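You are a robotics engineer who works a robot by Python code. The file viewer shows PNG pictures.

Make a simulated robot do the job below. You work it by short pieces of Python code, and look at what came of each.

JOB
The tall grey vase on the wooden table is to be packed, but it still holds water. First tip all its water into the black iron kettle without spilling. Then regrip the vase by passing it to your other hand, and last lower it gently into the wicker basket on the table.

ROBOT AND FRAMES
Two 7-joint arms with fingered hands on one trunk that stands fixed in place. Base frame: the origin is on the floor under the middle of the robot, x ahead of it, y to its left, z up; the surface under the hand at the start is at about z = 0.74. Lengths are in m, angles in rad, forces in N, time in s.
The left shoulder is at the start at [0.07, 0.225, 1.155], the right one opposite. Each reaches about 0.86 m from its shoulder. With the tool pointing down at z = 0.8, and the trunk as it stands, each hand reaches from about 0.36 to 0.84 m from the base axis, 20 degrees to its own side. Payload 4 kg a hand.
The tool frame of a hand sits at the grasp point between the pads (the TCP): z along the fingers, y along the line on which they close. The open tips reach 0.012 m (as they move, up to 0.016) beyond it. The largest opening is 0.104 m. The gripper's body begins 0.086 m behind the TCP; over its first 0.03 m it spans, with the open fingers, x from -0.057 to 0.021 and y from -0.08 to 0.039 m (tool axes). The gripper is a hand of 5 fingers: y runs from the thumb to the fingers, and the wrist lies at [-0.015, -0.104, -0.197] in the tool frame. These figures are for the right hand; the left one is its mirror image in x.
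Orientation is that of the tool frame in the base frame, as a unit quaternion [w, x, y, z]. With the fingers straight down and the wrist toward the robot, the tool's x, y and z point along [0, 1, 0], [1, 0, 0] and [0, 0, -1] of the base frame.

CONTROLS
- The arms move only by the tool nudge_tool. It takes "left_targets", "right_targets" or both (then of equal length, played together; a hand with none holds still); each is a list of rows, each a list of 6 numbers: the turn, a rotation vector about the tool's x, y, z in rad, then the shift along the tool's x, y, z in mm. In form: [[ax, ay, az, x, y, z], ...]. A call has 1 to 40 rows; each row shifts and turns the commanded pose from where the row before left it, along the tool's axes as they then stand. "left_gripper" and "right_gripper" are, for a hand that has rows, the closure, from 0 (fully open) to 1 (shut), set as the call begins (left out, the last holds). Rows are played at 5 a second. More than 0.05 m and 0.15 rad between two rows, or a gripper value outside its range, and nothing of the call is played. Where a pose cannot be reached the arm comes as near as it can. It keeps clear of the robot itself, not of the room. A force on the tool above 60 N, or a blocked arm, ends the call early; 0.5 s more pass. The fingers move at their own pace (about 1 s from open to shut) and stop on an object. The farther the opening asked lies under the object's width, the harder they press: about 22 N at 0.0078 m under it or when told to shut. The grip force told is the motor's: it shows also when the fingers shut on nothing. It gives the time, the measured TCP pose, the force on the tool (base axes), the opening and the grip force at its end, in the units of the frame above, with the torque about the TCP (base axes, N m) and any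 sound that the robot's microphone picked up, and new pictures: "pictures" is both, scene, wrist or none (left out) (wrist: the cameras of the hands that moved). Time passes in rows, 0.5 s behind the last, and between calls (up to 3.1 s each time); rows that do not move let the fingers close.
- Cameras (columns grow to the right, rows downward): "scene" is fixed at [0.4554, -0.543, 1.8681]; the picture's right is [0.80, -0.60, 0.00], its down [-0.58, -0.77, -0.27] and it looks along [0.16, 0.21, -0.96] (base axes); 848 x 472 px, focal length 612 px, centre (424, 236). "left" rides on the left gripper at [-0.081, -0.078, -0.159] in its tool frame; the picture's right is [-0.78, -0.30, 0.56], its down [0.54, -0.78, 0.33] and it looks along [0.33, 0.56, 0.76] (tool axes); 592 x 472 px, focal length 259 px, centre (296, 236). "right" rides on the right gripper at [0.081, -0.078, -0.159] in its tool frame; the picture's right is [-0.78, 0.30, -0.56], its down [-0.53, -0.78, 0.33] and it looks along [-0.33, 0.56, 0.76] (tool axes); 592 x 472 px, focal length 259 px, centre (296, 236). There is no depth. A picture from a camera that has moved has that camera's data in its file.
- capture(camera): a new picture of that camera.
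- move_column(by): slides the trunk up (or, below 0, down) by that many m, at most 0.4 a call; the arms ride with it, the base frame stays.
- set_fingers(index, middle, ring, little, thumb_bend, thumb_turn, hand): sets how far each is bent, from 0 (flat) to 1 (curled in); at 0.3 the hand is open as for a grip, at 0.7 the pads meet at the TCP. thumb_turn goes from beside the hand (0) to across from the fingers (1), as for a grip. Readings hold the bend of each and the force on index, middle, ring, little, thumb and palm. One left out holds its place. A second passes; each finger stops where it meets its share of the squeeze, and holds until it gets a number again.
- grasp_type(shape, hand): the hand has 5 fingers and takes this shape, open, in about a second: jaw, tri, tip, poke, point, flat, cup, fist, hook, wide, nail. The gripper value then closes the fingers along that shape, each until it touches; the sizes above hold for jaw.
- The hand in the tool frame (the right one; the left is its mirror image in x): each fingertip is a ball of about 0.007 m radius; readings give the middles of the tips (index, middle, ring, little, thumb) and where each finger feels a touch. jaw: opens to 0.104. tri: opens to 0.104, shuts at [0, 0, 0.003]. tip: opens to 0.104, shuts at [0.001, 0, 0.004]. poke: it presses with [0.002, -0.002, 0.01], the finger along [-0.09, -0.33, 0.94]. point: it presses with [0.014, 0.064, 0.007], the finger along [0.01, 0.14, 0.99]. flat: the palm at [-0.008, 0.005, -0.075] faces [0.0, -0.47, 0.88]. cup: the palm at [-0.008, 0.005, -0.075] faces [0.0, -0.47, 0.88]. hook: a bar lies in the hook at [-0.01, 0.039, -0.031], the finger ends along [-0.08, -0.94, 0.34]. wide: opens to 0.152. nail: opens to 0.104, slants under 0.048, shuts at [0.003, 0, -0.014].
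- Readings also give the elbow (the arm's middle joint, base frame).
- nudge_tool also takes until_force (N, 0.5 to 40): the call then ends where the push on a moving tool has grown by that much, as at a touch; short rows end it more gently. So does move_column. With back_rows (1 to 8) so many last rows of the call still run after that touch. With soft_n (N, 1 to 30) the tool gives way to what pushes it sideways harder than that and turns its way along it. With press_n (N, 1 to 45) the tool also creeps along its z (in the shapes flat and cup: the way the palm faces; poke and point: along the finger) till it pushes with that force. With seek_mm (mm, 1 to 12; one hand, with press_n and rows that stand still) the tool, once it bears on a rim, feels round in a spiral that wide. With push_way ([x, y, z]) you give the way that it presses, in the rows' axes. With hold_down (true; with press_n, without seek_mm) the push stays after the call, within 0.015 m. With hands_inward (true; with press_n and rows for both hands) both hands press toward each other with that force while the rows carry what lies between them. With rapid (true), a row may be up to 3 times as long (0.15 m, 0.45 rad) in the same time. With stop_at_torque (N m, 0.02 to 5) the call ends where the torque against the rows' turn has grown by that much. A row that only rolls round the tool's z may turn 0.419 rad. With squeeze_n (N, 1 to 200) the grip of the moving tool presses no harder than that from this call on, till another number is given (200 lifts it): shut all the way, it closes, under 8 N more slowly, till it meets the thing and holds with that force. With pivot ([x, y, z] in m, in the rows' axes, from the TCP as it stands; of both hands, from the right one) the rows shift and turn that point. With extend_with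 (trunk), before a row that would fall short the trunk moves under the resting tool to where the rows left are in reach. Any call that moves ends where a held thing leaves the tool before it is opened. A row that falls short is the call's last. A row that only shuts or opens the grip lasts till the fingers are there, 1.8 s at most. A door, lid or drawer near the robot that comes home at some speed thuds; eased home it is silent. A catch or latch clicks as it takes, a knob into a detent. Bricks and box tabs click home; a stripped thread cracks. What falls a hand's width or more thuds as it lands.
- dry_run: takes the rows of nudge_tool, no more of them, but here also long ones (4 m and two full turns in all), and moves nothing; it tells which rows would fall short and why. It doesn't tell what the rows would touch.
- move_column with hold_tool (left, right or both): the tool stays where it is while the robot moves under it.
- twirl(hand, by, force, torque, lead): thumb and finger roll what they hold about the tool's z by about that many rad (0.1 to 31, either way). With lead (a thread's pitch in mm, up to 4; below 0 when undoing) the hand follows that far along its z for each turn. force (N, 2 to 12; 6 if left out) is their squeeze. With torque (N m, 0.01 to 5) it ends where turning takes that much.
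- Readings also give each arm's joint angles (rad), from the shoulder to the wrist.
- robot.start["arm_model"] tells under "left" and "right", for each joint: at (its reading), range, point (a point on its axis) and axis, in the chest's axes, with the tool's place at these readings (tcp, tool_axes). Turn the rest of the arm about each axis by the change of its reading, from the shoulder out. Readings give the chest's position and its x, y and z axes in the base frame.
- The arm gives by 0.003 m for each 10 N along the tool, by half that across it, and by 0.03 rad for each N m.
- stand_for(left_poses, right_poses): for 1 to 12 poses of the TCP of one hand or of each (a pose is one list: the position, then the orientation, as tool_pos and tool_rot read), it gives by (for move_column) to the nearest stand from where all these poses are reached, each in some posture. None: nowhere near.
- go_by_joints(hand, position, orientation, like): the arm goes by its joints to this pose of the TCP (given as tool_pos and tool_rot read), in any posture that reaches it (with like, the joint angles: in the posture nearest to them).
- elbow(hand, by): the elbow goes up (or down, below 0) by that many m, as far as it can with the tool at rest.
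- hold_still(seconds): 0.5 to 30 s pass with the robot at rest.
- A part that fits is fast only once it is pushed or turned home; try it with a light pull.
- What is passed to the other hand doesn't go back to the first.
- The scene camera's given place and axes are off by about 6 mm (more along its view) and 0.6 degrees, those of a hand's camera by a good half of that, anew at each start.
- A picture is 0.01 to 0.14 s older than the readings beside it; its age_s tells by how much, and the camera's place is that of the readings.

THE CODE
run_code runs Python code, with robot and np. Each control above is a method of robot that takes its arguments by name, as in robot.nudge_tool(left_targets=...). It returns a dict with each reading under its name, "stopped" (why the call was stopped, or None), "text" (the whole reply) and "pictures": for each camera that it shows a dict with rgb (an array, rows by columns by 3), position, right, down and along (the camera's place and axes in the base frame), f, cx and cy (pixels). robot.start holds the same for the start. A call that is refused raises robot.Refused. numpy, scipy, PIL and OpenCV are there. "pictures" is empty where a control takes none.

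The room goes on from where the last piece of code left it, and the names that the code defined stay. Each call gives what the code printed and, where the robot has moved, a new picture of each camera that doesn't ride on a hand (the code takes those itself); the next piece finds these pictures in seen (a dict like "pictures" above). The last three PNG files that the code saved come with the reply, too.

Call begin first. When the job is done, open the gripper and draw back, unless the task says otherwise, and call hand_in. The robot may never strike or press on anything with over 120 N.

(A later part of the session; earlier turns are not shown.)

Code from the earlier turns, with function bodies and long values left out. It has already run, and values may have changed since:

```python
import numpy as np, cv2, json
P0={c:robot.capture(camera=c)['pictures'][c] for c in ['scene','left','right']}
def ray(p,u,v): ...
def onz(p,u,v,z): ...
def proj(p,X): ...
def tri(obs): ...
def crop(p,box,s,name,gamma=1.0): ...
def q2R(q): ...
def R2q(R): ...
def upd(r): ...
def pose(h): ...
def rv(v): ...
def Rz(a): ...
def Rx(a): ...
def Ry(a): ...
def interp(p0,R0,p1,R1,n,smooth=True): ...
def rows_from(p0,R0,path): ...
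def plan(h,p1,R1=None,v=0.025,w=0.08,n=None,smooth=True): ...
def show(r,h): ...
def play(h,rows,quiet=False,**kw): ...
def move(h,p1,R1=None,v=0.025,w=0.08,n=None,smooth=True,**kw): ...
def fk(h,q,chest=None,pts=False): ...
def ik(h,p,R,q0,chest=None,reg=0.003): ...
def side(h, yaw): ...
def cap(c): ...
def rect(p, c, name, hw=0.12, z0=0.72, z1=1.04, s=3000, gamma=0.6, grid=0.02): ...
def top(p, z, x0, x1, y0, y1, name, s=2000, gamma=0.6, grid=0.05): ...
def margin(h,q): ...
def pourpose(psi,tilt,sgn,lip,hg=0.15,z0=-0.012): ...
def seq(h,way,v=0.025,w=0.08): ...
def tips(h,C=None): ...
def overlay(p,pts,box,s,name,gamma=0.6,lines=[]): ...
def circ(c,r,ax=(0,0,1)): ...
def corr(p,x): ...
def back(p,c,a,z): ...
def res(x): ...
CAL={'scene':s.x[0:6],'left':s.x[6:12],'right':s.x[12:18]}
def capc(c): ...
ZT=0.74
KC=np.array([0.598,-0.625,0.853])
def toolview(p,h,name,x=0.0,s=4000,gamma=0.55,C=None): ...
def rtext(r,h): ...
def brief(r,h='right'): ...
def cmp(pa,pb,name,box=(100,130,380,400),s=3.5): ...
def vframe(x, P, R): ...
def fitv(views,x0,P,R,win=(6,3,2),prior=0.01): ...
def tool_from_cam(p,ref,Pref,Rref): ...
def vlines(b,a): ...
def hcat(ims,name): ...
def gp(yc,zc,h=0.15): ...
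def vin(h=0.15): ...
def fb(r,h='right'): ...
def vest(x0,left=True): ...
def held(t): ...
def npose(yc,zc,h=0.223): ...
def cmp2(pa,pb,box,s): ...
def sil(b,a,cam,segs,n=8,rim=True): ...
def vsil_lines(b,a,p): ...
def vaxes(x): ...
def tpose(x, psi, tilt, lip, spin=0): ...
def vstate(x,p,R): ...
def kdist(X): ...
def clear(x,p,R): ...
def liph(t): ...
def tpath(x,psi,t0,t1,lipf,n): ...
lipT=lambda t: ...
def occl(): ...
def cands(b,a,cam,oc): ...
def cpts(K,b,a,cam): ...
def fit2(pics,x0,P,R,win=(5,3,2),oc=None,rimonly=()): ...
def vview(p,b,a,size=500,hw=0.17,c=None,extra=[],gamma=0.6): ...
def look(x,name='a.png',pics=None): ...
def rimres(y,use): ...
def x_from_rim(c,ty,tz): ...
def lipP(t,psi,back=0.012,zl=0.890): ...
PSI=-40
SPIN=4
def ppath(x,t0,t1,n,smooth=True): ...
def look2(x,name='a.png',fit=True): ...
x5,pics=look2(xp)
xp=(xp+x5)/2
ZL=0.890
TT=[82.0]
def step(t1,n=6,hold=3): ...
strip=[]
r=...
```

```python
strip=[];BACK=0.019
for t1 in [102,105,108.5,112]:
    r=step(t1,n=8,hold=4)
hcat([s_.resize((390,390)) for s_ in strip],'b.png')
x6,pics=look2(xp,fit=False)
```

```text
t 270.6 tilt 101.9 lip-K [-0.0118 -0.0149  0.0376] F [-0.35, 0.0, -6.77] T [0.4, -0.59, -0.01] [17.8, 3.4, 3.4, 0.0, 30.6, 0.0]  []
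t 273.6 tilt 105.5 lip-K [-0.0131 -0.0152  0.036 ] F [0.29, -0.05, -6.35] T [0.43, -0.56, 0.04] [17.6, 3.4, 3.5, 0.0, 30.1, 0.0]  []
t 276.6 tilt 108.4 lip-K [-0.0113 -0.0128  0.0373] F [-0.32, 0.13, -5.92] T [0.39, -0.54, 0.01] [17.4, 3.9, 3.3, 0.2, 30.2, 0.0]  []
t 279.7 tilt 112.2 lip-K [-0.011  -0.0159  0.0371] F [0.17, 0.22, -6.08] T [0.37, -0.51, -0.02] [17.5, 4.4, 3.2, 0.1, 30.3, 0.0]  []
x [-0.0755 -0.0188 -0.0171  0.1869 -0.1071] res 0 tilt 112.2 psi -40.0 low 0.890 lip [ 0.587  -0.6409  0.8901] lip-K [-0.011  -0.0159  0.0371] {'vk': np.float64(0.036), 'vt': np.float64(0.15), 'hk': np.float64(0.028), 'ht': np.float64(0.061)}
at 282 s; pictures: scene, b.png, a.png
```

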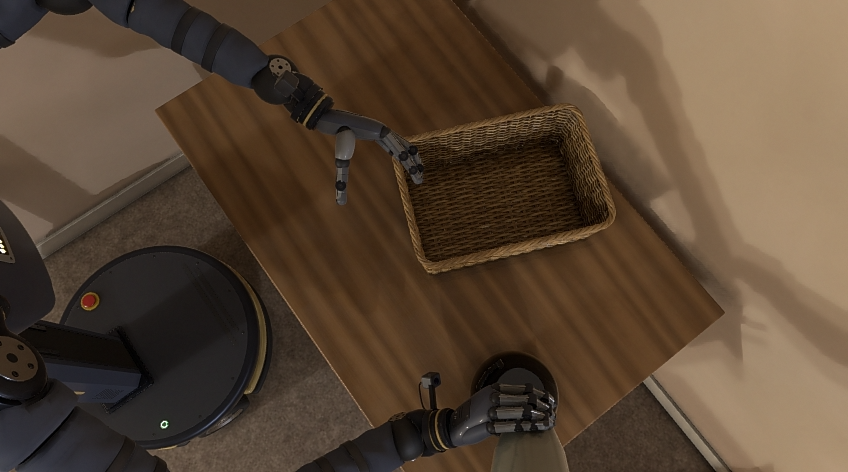

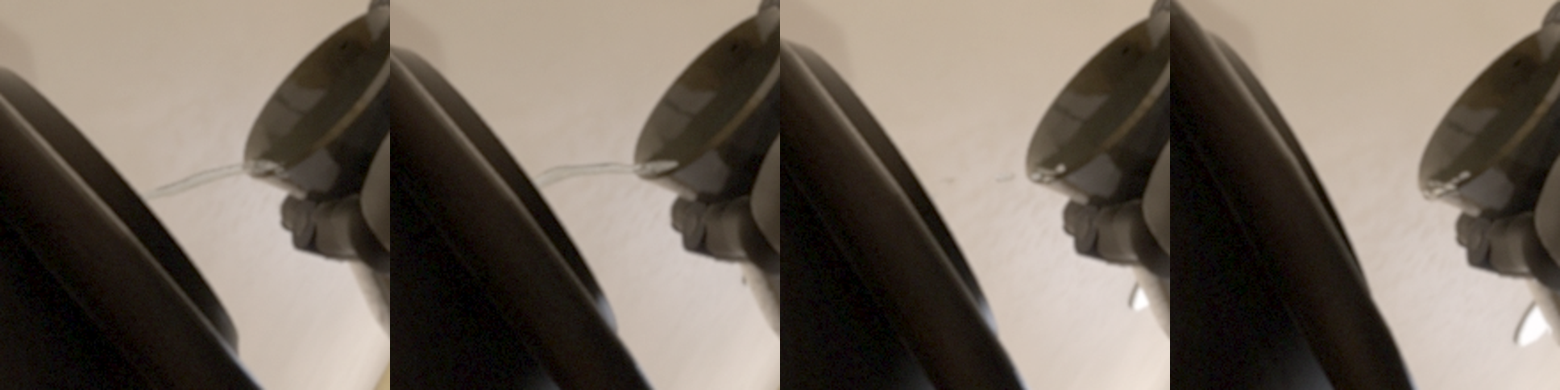

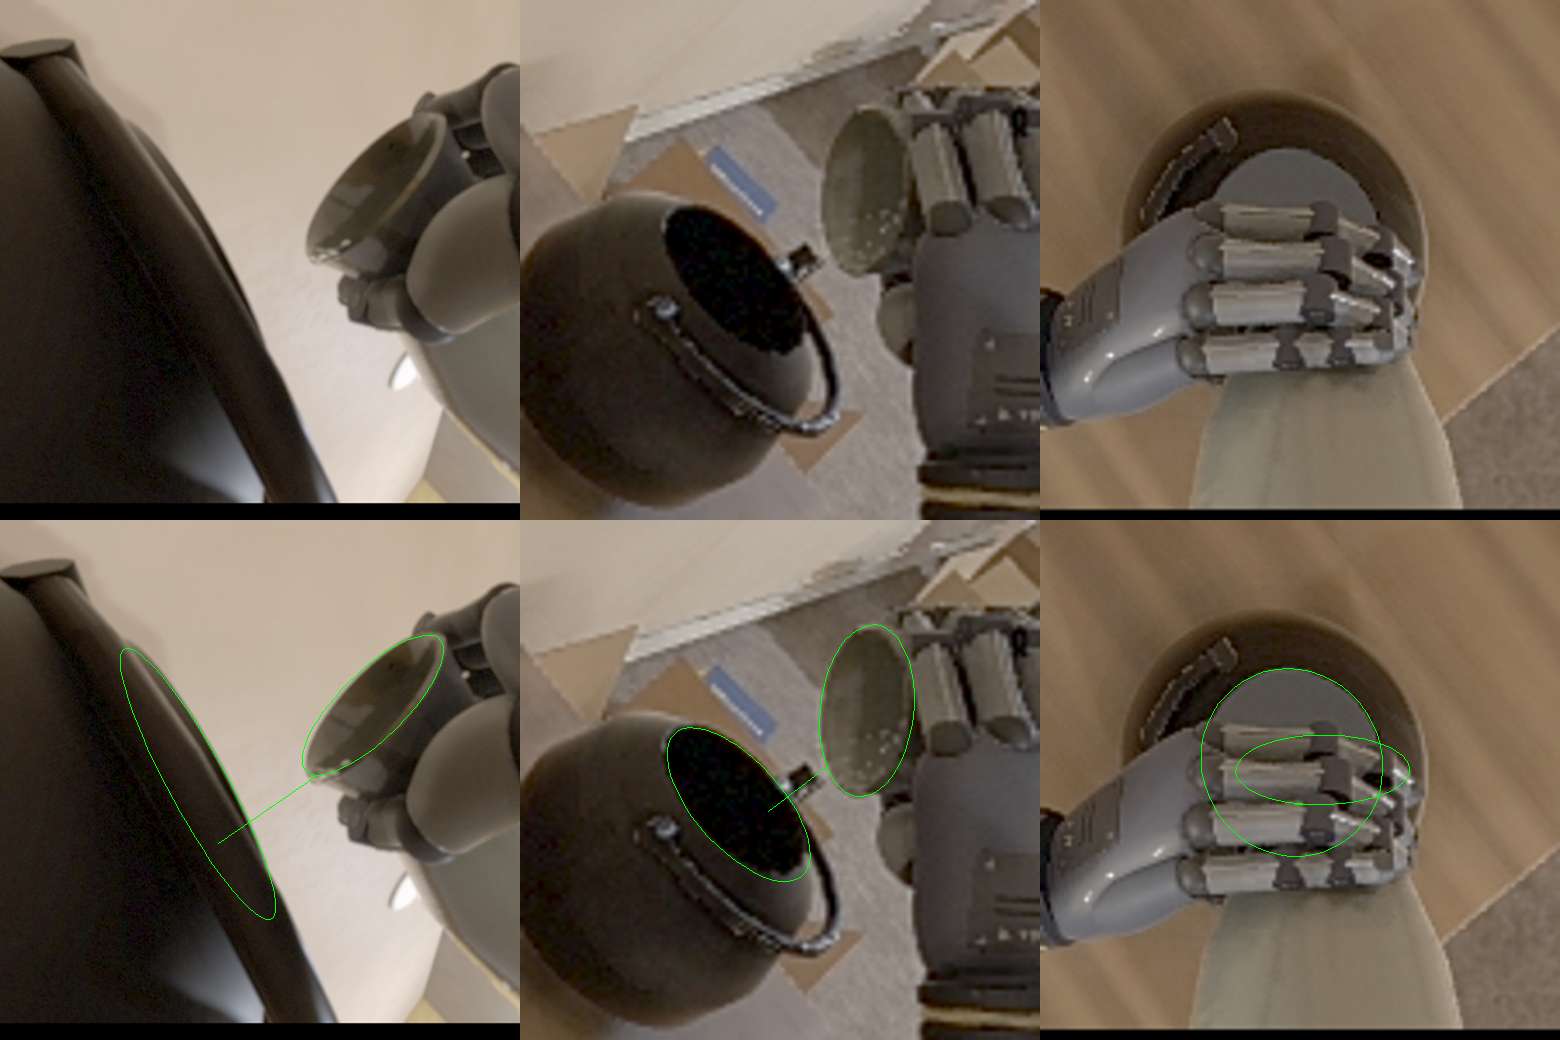

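```python
strip=[];BACK=0.015
print([(t,clear(xp,*tpose(xp,PSI,t,lipP(t,PSI,BACK,ZL),SPIN))) for t in (120,128,135)])
print(robot.dry_run(right_targets=rows_from(*pose('right'),ppath(xp,112,135,20)))['text'][:80])
for t1 in [119,127,135]:
    r=step(t1,n=10,hold=4)
r=upd(robot.hold_still(seconds=6));fb(r)
hcat(strip,'b.png')
x6,pics=look2(xp,fit=False)
```

```text
[(120, {'vk': np.float64(0.036), 'vt': np.float64(0.15), 'hk': np.float64(0.03), 'ht': np.float64(0.057)}), (128, {'vk': np.float64(0.036), 'vt': np.float64(0.15), 'hk': np.float64(0.03), 'ht': np.float64(0.053)}), (135, {'vk': np.float64(0.036), 'vt': np.float64(0.15), 'hk': np.float64(0.031), 'ht': np.float64(0.051)})]
every row is in reach
right fingertips at the last pose, as now bent (base frame
t 285.6 tilt 118.9 lip-K [-0.0127 -0.0102  0.0379] F [0.12, -0.09, -5.92] T [0.37, -0.51, 0.03] [16.2, 4.0, 3.1, 0.0, 28.9, 0.1]  []
t 289.1 tilt 126.2 lip-K [-0.0062 -0.0127  0.0359] F [0.19, 0.14, -5.79] T [0.3, -0.51, 0.01] [15.8, 4.0, 3.5, 0.2, 28.7, 0.0]  []
t 292.5 tilt 134.8 lip-K [-0.0103 -0.0119  0.0366] F [0.16, -0.12, -5.76] T [0.25, -0.48, 0.0] [16.6, 3.4, 3.2, 0.6, 28.8, 0.0]  []
t 298.5 open 0.0415 grip 21.9 bend [0.57, 0.63, 0.57, 0.44, 0.5, 1.0] ff [15.8, 2.2, 3.4, 0.5, 27.7, 0.0] F [0.06, 0.08, -5.92] T [0.23, -0.45, -0.03] 
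   touch [[0.0099, 0.0314, -0.0194], [-0.0116, 0.0147, -0.0017], [-0.0297, 0.0215, -0.0029], [-0.046, 0.0255, -0.0444], [-0.0004, -0.0368, -0.0225]] 
x [-0.0755 -0.0188 -0.0171  0.1869 -0.1071] res 0 tilt 134.8 psi -40.2 low 0.890 lip [ 0.5877 -0.6369  0.8896] lip-K [-0.0103 -0.0119  0.0366] {'vk': np.float64(0.036), 'vt': np.float64(0.15), 'hk': np.float64(0.031), 'ht': np.float64(0.051)}
at 299 s; pictures: scene, b.png, a.png
```

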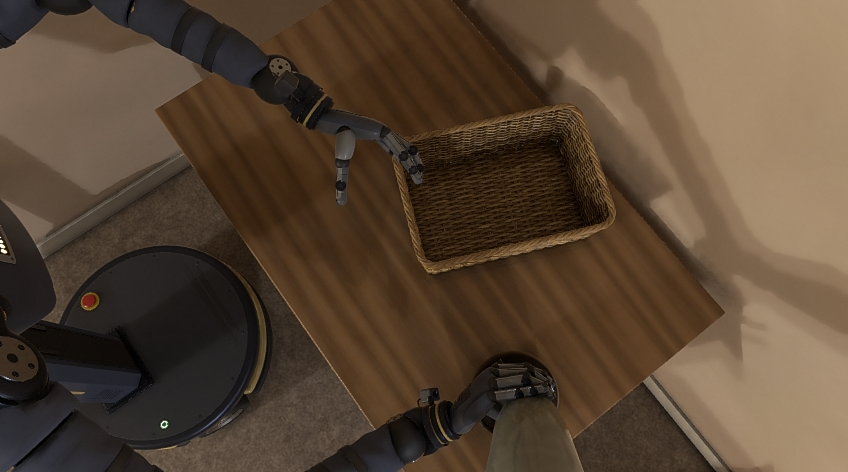

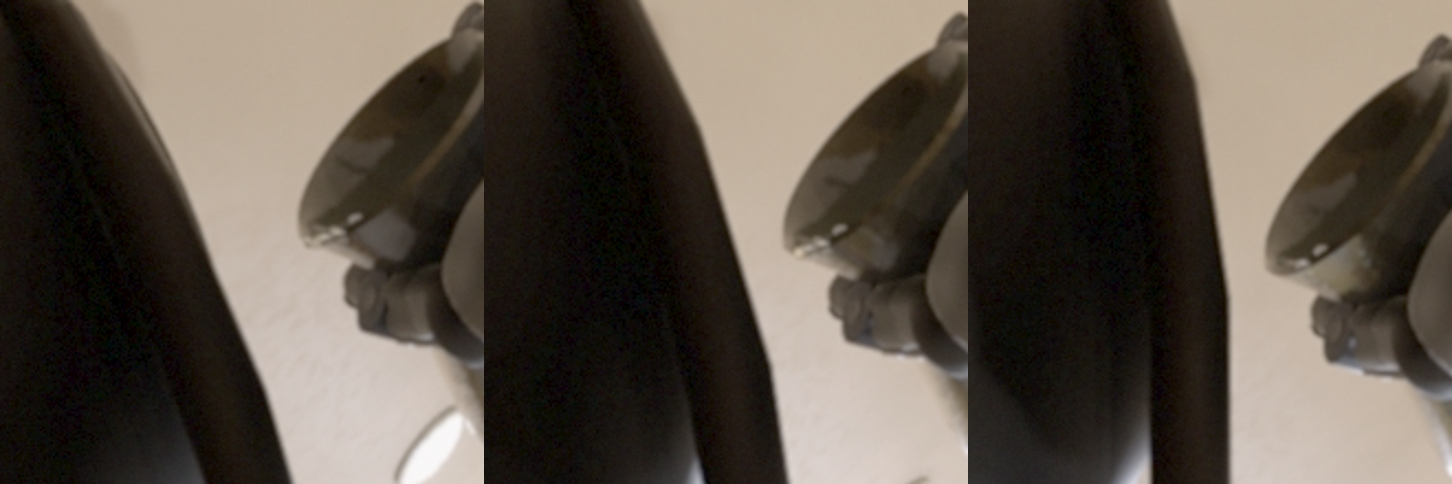

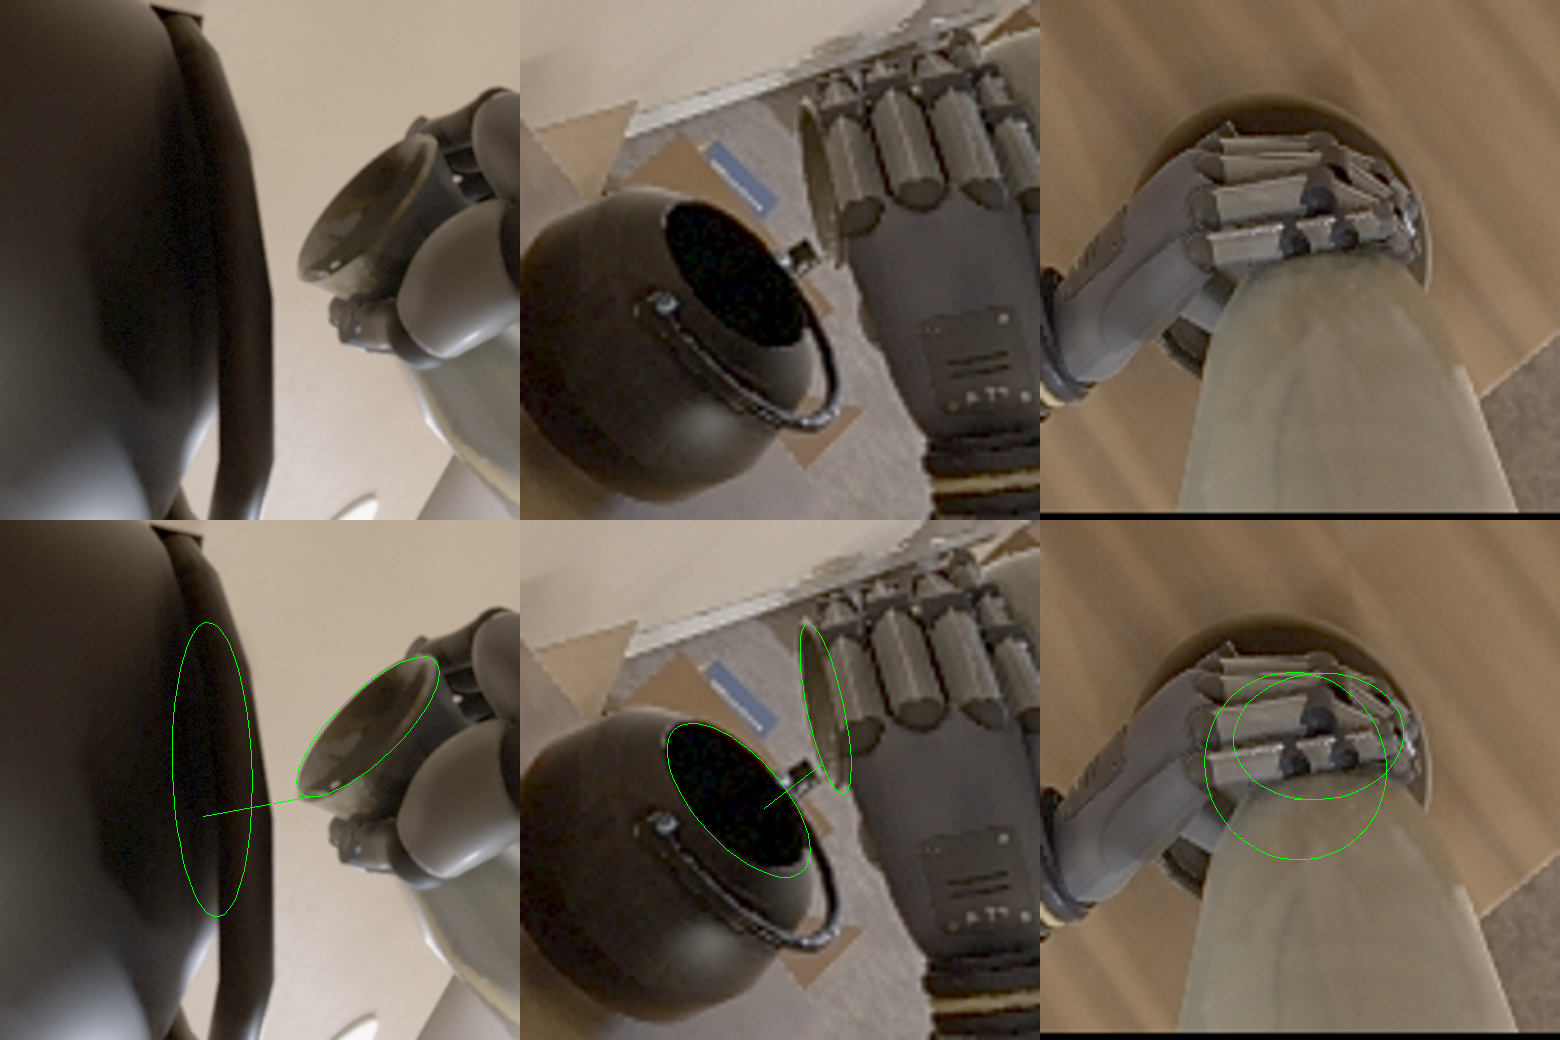

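```python
r=play('right',rows_from(*pose('right'),ppath(xp,135,90,22)),quiet=True);fb(r)
ZL=0.90
r=play('right',rows_from(*pose('right'),ppath(xp,90,50,24)),quiet=True);fb(r)
r=move('right',*tpose(xp,PSI,48,np.r_[lipP(50,PSI,0.018)[:2],1.07],SPIN),v=0.02,quiet=True);fb(r)
rowsL=seq('left',[((0.58,-0.18,1.05),side('left',-100)),((0.49,0.0,1.03),side('left',-85))]);t=robot.dry_run(left_targets=rowsL)['text'];print(t[:60])
if t.startswith('every'): play('left',rowsL)
x7,pics=look(xp,'a.png')
```

```text
t 303.2 open 0.0408 grip 22.3 bend [0.57, 0.63, 0.57, 0.44, 0.5, 1.0] ff [17.5, 2.8, 3.6, 0.9, 29.3, 0.0] F [0.5, -0.8, -6.2] T [0.42, -0.58, -0.01] 
   touch [[0.0111, 0.0306, -0.0199], [-0.013, 0.0144, -0.0009], [-0.0285, 0.0218, -0.0032], [-0.0461, 0.0246, -0.0435], [-0.0022, -0.0372, -0.0218]] 
t 308.2 open 0.0416 grip 21.8 bend [0.57, 0.63, 0.57, 0.44, 0.5, 1.0] ff [18.6, 2.4, 3.8, 1.8, 29.6, 0.0] F [-0.8, 0.5, -6.2] T [0.33, -0.48, 0.0] 
   touch [[0.0101, 0.032, -0.0216], [-0.0126, 0.0136, -0.001], [-0.0289, 0.0202, -0.0032], [-0.0474, 0.0244, -0.0441], [-0.0019, -0.0363, -0.0222]] 
t 309.5 open 0.041 grip 22.6 bend [0.57, 0.63, 0.57, 0.44, 0.5, 1.0] ff [18.7, 1.7, 4.1, 1.3, 28.8, 0.1] F [1.1, -0.9, -4.9] T [0.25, -0.47, -0.05] 
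   touch [[0.0102, 0.0317, -0.0211], [-0.0124, 0.0143, -0.0011], [-0.0283, 0.0199, -0.0031], [-0.0471, 0.0238, -0.0448], [-0.002, -0.0362, -0.0213]] 
every row is in reach
left fingertips at the last pose, as n
t 315.0 stopped None | tool_pos=[0.4884, -0.0011, 1.0296] tool_rot=[0.522, 0.477, 0.523, -0.476] contact_force=[0.2, -0.4, 0.3] wrist_torque=[0.01, 0.01, 0.01] opening=0.1065 grip_force=0.0 finger forces=[0.0, 0.0, 0.0, 0.0, 0.1, 0.0] joint angles=[0.588, 0.806, -0.935, 2.192, 0.042, -0.34, 2.461] elbow=[0.213, 0.4498, 0.9608]
x [-0.0756 -0.0176 -0.0222  0.1804 -0.0679] res 0.13 tilt 48.5 psi -42.4 low 0.902 lip [ 0.5854 -0.6408  1.0711]
at 315 s; pictures: scene, a.png
```

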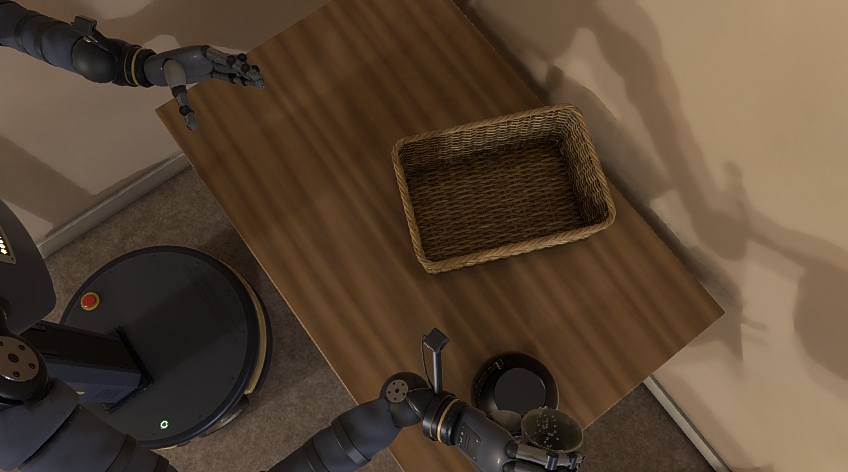

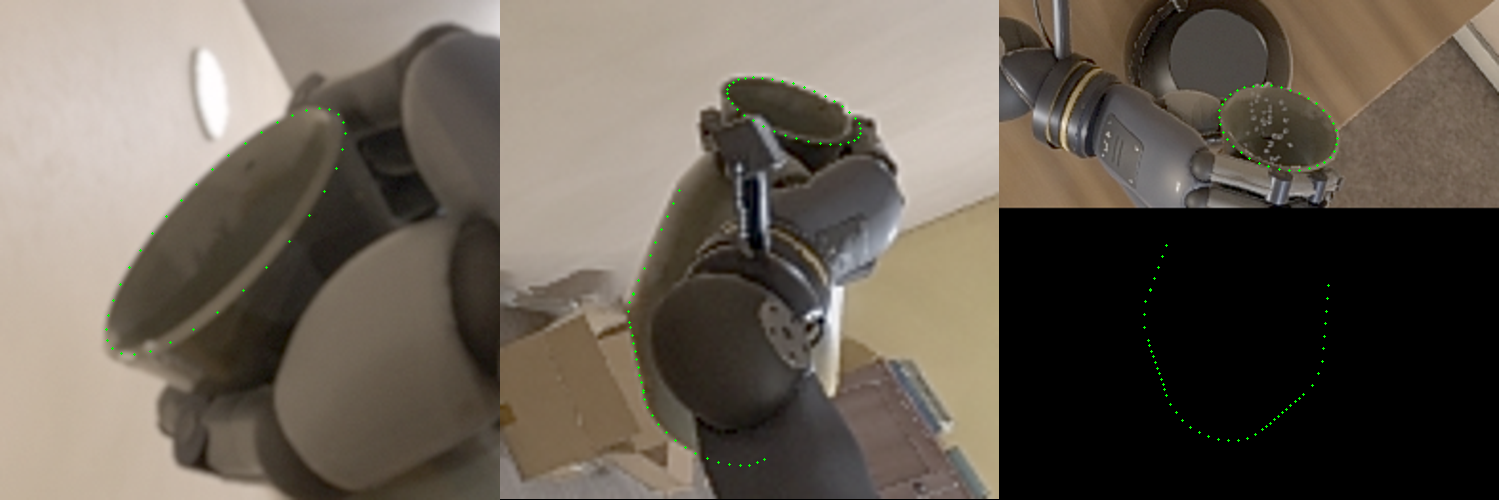

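```python
def upose(x,psi,base):
    A,bt=vaxes(x);R=side('right',psi)@A.T;return np.array(base)-R@bt,R
xq=(xp+x7)/2
VC=np.array([0.475,-0.23])
w1=tpose(xq,-10,25,(0.47,-0.42,1.13));w2=upose(xq,45,np.r_[VC,0.86]);w3=upose(xq,45,np.r_[VC,0.765])
rows=seq('right',[w1,w2,w3],v=0.025,w=0.07);print(len(rows))
print([clear(xq,*q_)['vk'] for q_ in interp(*pose('right'),*w1,6)+interp(*w1,*w2,4)])
t=robot.dry_run(right_targets=seq('right',[w1,w2,w3],v=0.045,w=0.14))['text'];print(t)
if t.startswith('every'):
    for w_ in (w1,w2,w3): r=move('right',*w_,v=0.022,w=0.06,quiet=True)
    r=upd(robot.hold_still(seconds=1));fb(r);show(r,'right')
    x8,pics=look(xq,'a.png');p,R=pose('right');print(vframe(x8,p,R))
    _=crop(pics[0],(440,320,600,472),6,'b.png',0.55)
```

```text
46
[np.float64(0.093), np.float64(0.083), np.float64(0.07), np.float64(0.065), np.float64(0.076), np.float64(0.082), np.float64(0.09), np.float64(0.148), np.float64(0.242), np.float64(0.28)]
right hand would fall short: row 15, 16 (row 15: joint 4 at its end (1 is at the shoulder); short by 0.022 m and 0.087 rad; another posture of the arm reaches the last pose; with extend_with the robot looks for a place from which the rows are in reach)
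right fingertips at the last pose, as now bent (base frame): [[0.517, -0.227, 1.002], [0.512, -0.225, 0.983], [0.516, -0.236, 0.968], [0.522, -0.26, 0.958], [0.476, -0.189, 0.985]]
at 315 s; pictures: scene
```

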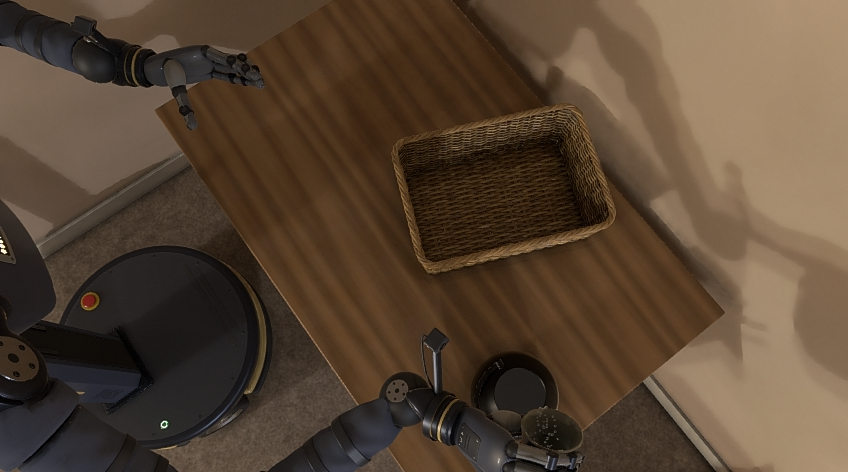

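```python
r=upd(robot.move_column(by=0.08));show(r,'right');print(r['chest position'])
w1=tpose(xq,-10,28,(0.475,-0.42,1.10));w2=upose(xq,45,np.r_[VC,0.80]);w3=upose(xq,45,np.r_[VC,0.765])
print([clear(xq,*q_)['vk'] for q_ in interp(*pose('right'),*w1,6)+interp(*w1,*w2,4)])
print([vframe(xq,*q_)[0] for q_ in interp(*w1,*w2,5)])
t=robot.dry_run(right_targets=seq('right',[w1,w2,w3],v=0.045,w=0.14))['text'];print(t)
if t.startswith('every'):
    for w_ in (w1,w2,w3): r=move('right',*w_,v=0.022,w=0.06,quiet=True)
    r=upd(robot.hold_still(seconds=1));fb(r);show(r,'right')
    x8,pics=look(xq,'a.png');p,R=pose('right');print(vframe(x8,p,R))
    _=crop(pics[0],(440,320,600,472),6,'b.png',0.55)
```

```text
t 316.5 stopped None | tool_pos=[0.5764, -0.6908, 1.1617] tool_rot=[0.511, 0.738, 0.112, 0.426] contact_force=[0.9, -0.1, -6.0] wrist_torque=[0.23, -0.41, -0.04] opening=0.0412 grip_force=22.2 finger forces=[18.4, 2.4, 3.5, 0.8, 27.8, 0.0] joint angles=[0.286, 1.018, -0.164, 1.47, 2.154, 1.086, -0.838] elbow=[0.1399, -0.5044, 1.0701]
[0.002, -0.0012, 1.2365]
[np.float64(0.157), np.float64(0.129), np.float64(0.092), np.float64(0.066), np.float64(0.059), np.float64(0.06), np.float64(0.065), np.float64(0.134), np.float64(0.229), np.float64(0.271)]
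[array([ 0.4546, -0.538 ,  0.8853]), array([ 0.4669, -0.4558,  0.8588]), array([ 0.4753, -0.3501,  0.8288]), array([ 0.4761, -0.2632,  0.8074]), array([ 0.475, -0.23 ,  0.8  ])]
every row is in reach
right fingertips at the last pose, as now bent (base frame): [[0.517, -0.228, 1.003], [0.513, -0.226, 0.984], [0.516, -0.236, 0.97], [0.523, -0.261, 0.96], [0.476, -0.19, 0.987]]
t 330.4 open 0.0417 grip 21.7 bend [0.56, 0.63, 0.57, 0.44, 0.5, 0.99] ff [17.1, 3.0, 3.4, 2.0, 25.2, 0.0] F [0.07, -0.41, -5.98] T [0.15, -0.13, -0.01] 
   touch [[0.0097, 0.0325, -0.021], [-0.0121, 0.0155, -0.0024], [-0.0274, 0.0213, -0.0033], [-0.047, 0.0263, -0.046], [0.0007, -0.0346, -0.0218]] 
t 330.4 stopped None | tool_pos=[0.4946, -0.2146, 0.9911] tool_rot=[-0.204, 0.652, 0.343, 0.645] contact_force=[0.2, -0.1, -5.8] wrist_torque=[0.15, -0.13, -0.01] opening=0.0417 grip_force=21.7 finger forces=[17.1, 3.0, 3.4, 2.0, 25.2, 0.0] joint angles=[-0.271, 0.796, -0.337, 2.145, 2.009, 0.471, -0.035] elbow=[0.0247, -0.4575, 1.0022]
x [-0.0743 -0.015  -0.023   0.158  -0.0429] res 0.35 tilt 2.7 psi -18.4 low 0.766 lip [ 0.486  -0.1944  1.0167]
(array([ 0.4706, -0.2411,  0.7678]), array([0.015 , 0.0453, 0.9989]))
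at 332 s; pictures: scene, a.png, b.png
```

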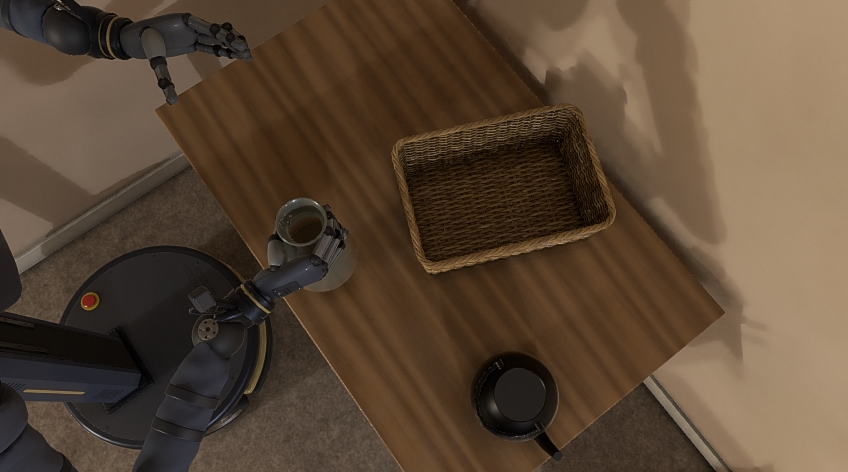

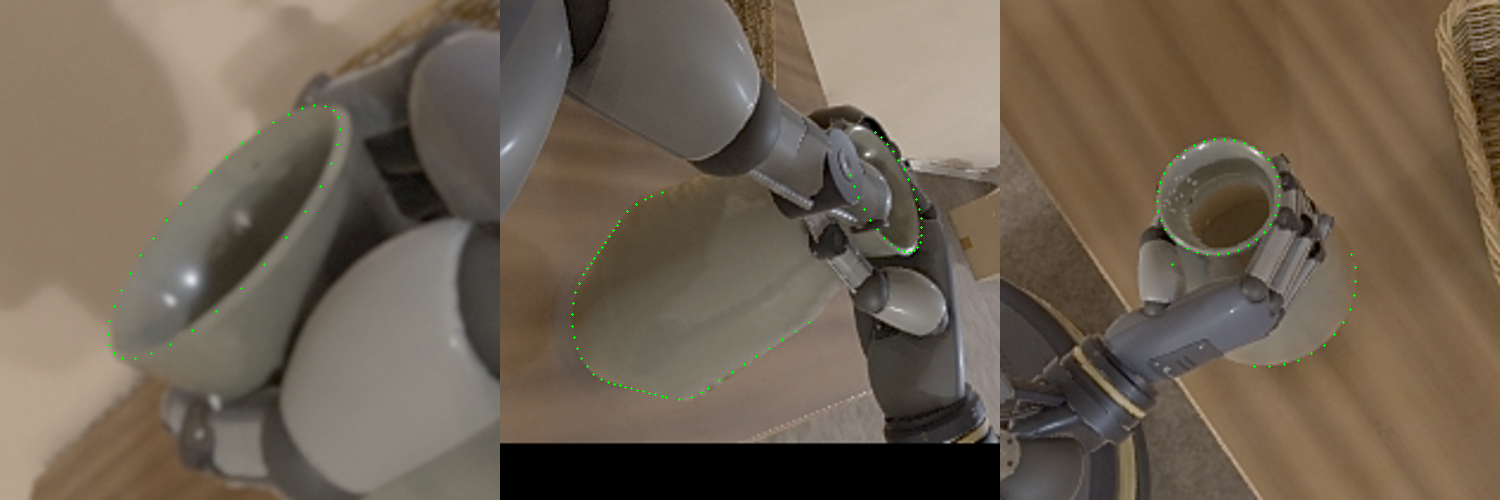

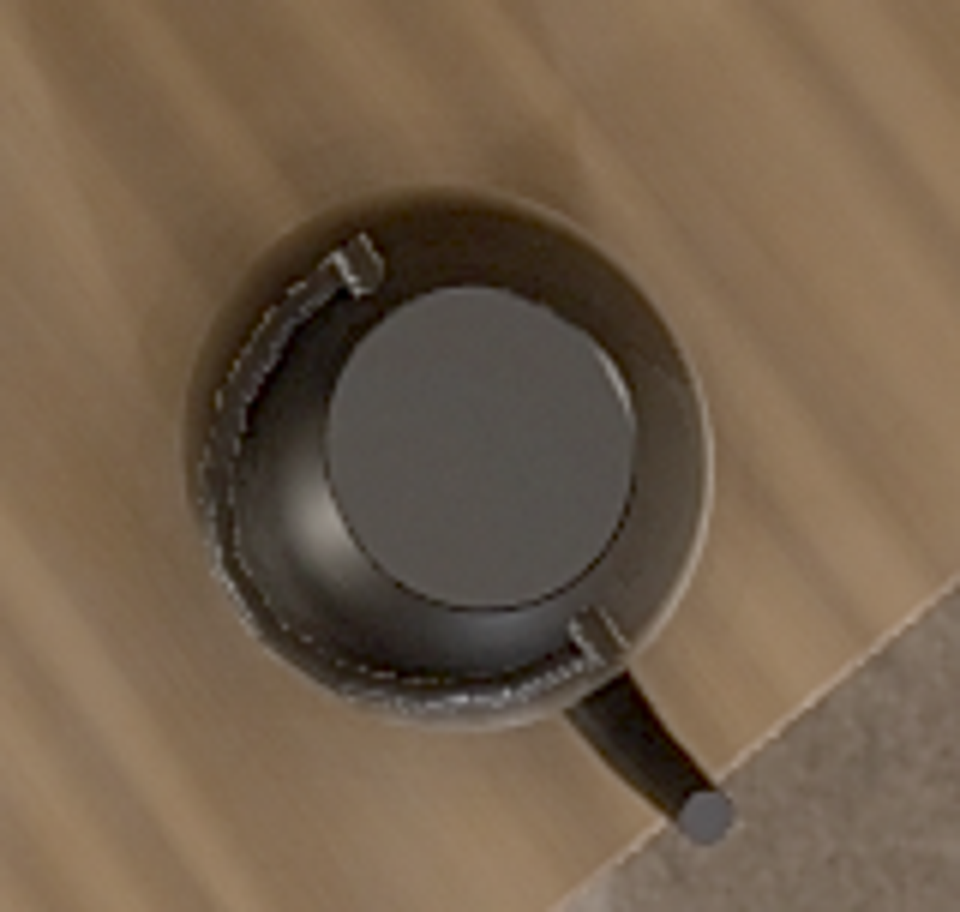

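```python
r=move('right',*upose(x8,45,np.r_[VC,0.749]),v=0.005,w=0.02,quiet=True)
def down(h,mm,step=1.0,**kw):
    R=pose(h)[1];d=R.T@np.array([0,0,-step]);return play(h,[[0,0,0,*map(float,d)]]*int(mm/step),quiet=True,**kw)
r=down('right',16,until_force=4.5);fb(r)
r=upd(robot.hold_still(seconds=1));fb(r)
x9,pics=look(x8,'a.png');p,R=pose('right');print(vframe(x9,p,R))
```

```text
t 336.9 open 0.0413 grip 21.9 bend [0.56, 0.63, 0.57, 0.43, 0.5, 1.0] ff [17.3, 2.4, 3.7, 3.3, 25.6, 0.1] F [-0.4, 0.1, -5.8] T [0.06, -0.19, 0.04] 
   touch [[0.0115, 0.0328, -0.0208], [-0.0123, 0.0151, -0.002], [-0.0284, 0.0204, -0.0036], [-0.0452, 0.0262, -0.0454], [0.0006, -0.0353, -0.0216]] stopped in row 11 (right hand): the force on the tool changed by as much as was asked; the commanded pose now lies on the row's line, as far along as the tool got
t 337.9 open 0.0413 grip 22.3 bend [0.56, 0.63, 0.57, 0.43, 0.5, 1.0] ff [16.9, 2.2, 3.7, 4.2, 26.0, 0.0] F [0.03, 0.01, -5.06] T [0.02, -0.13, 0.0] 
   touch [[0.0111, 0.0318, -0.0209], [-0.0122, 0.0149, -0.0019], [-0.0274, 0.0213, -0.0035], [-0.0465, 0.0267, -0.0446], [0.001, -0.0348, -0.0218]] 
x [-0.0765 -0.0155 -0.0245  0.1466 -0.0397] res 0.27 tilt 0.9 psi 25.1 low 0.739 lip [ 0.4591 -0.1948  0.9903]
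(array([ 0.4765, -0.2319,  0.7399]), array([-0.0063,  0.0134,  0.9999]))
at 338 s; pictures: scene, a.png
```

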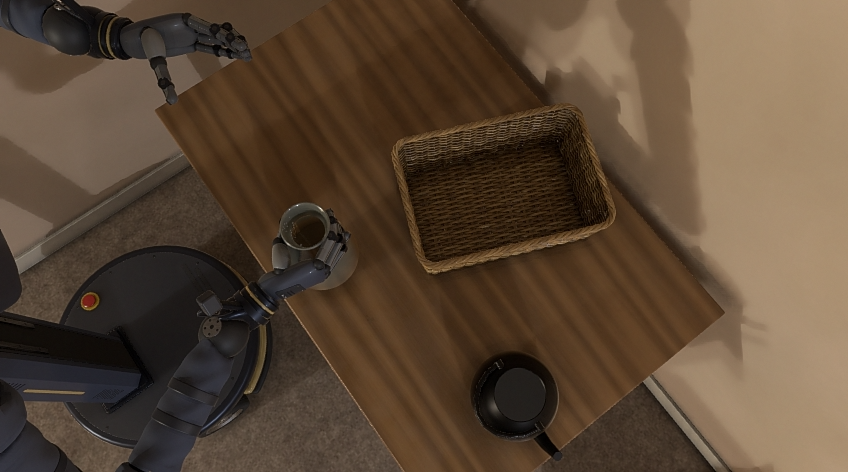

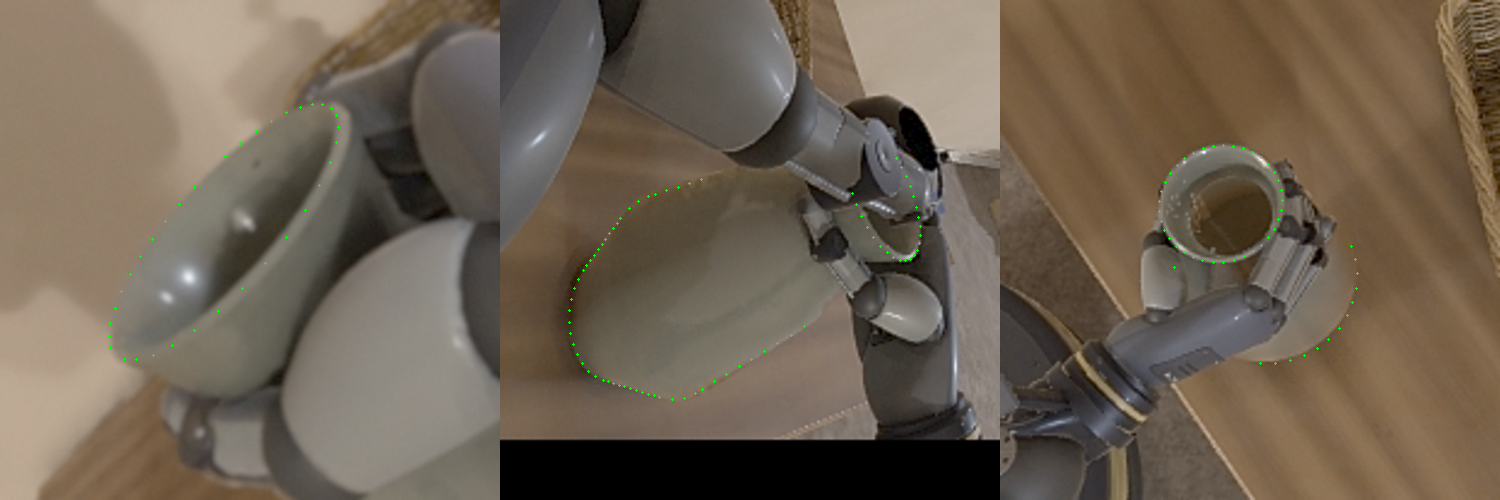

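```python
r=down('right',2);r=play('right',[[0]*6]*5,quiet=True,right_gripper=1.0,squeeze_n=3);fb(r)
r=play('right',[[0]*6]*2+[[0,0,0,0,0.5,-1.5]]*4+[[0]*6]*2,quiet=True,right_gripper=0.22);fb(r)
r=play('right',[[0,0,0,0,0,-7]]*8,quiet=True);r=play('right',[[0]*6]*2,quiet=True,right_gripper=0.0);fb(r)
def free_fit(base,name='a.png'):
    Rw=np.array([[0,0,1],[0,-1,0],[1,0,0.]]);P=np.r_[base[:2],ZT+0.15]
    S_,L_,R_=capc('scene'),capc('left'),capc('right')
    x,e=fit2([S_,L_,R_],np.zeros(5),P,Rw,rimonly=(2,));b,a=vframe(x,P,Rw);print('base',b,'axis',a,'mid',b+a*0.15,'top',b+a*0.251,'res',round(e,2))
    hcat([vview(R_,b,a),vview(L_,b,a),vview(S_,b,a)],name);return b,a
b,a=free_fit(np.array([0.4757,-0.230]))
```

```text
t 340.1 open 0.0447 grip 3.6 bend [0.54, 0.61, 0.56, 0.42, 0.49, 1.0] ff [2.8, 0.4, 1.0, 0.4, 3.7, 0.1] F [1.04, 0.62, 2.09] T [-0.01, 0.05, 0.02] 
   touch [[0.0109, 0.0323, -0.0235], [-0.0129, 0.0142, -0.0008], [-0.0295, 0.0211, -0.0026], [-0.0472, 0.0247, -0.0447], [0.0002, -0.0357, -0.0205]] 
t 343.9 open 0.1195 grip 0.0 bend [0.27, 0.26, 0.25, 0.22, 0.04, 0.98] ff [0.1, 0.0, 0.0, 0.1, 0.0, 0.0] F [0.17, 0.32, 0.05] T [0.0, 0.02, 0.0] 
   touch None 
t 347.5 open 0.1519 grip 0.1 bend [0.14, 0.16, 0.12, 0.0, 0.0, 1.0] ff [0.0, 0.0, 0.0, 0.0, 0.0, 0.0] F [0.12, -0.33, 0.09] T [0.02, -0.01, 0.03] 
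   touch None 
base [ 0.4767 -0.2293  0.7407] axis [-0.0051  0.0054  1.    ] mid [ 0.4759 -0.2284  0.8907] top [ 0.4754 -0.2279  0.9916] res 0.3
at 348 s; pictures: scene, a.png
```

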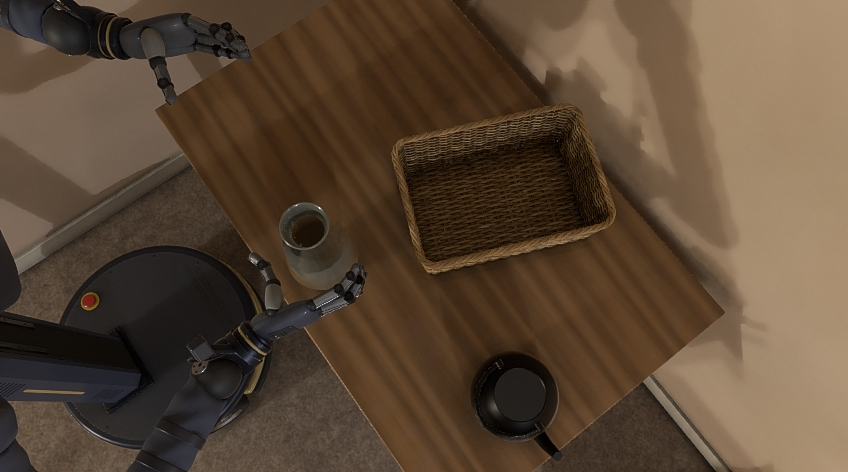

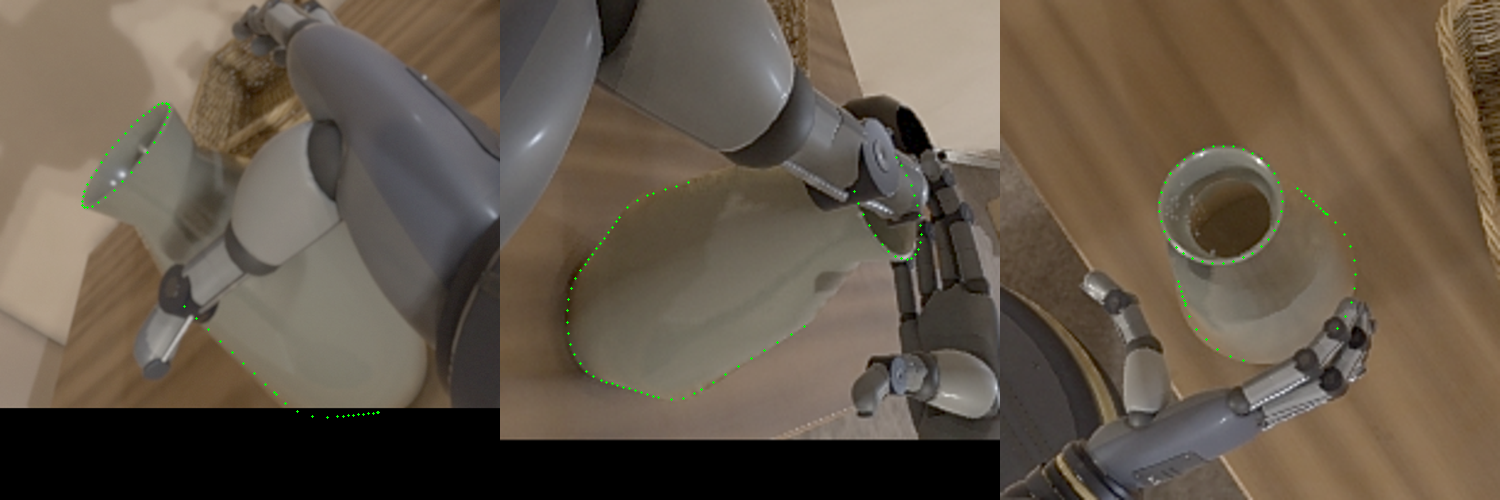

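```python
Sx=capc('scene');L0c=corr(P0['left'],CAL['left']);R0c=corr(P0['right'],CAL['right'])
ims=[top(P_,0.872,0.56,1.03,-0.53,-0.12,None,s=1500) for P_ in (Sx,L0c,R0c)];hcat(ims,'a.png')
ims=[top(P_,0.747,0.56,1.03,-0.53,-0.12,None,s=1500,gamma=0.45) for P_ in (Sx,L0c,R0c)];hcat(ims,'b.png')
```

```text
at 348 s; pictures: a.png, b.png
```

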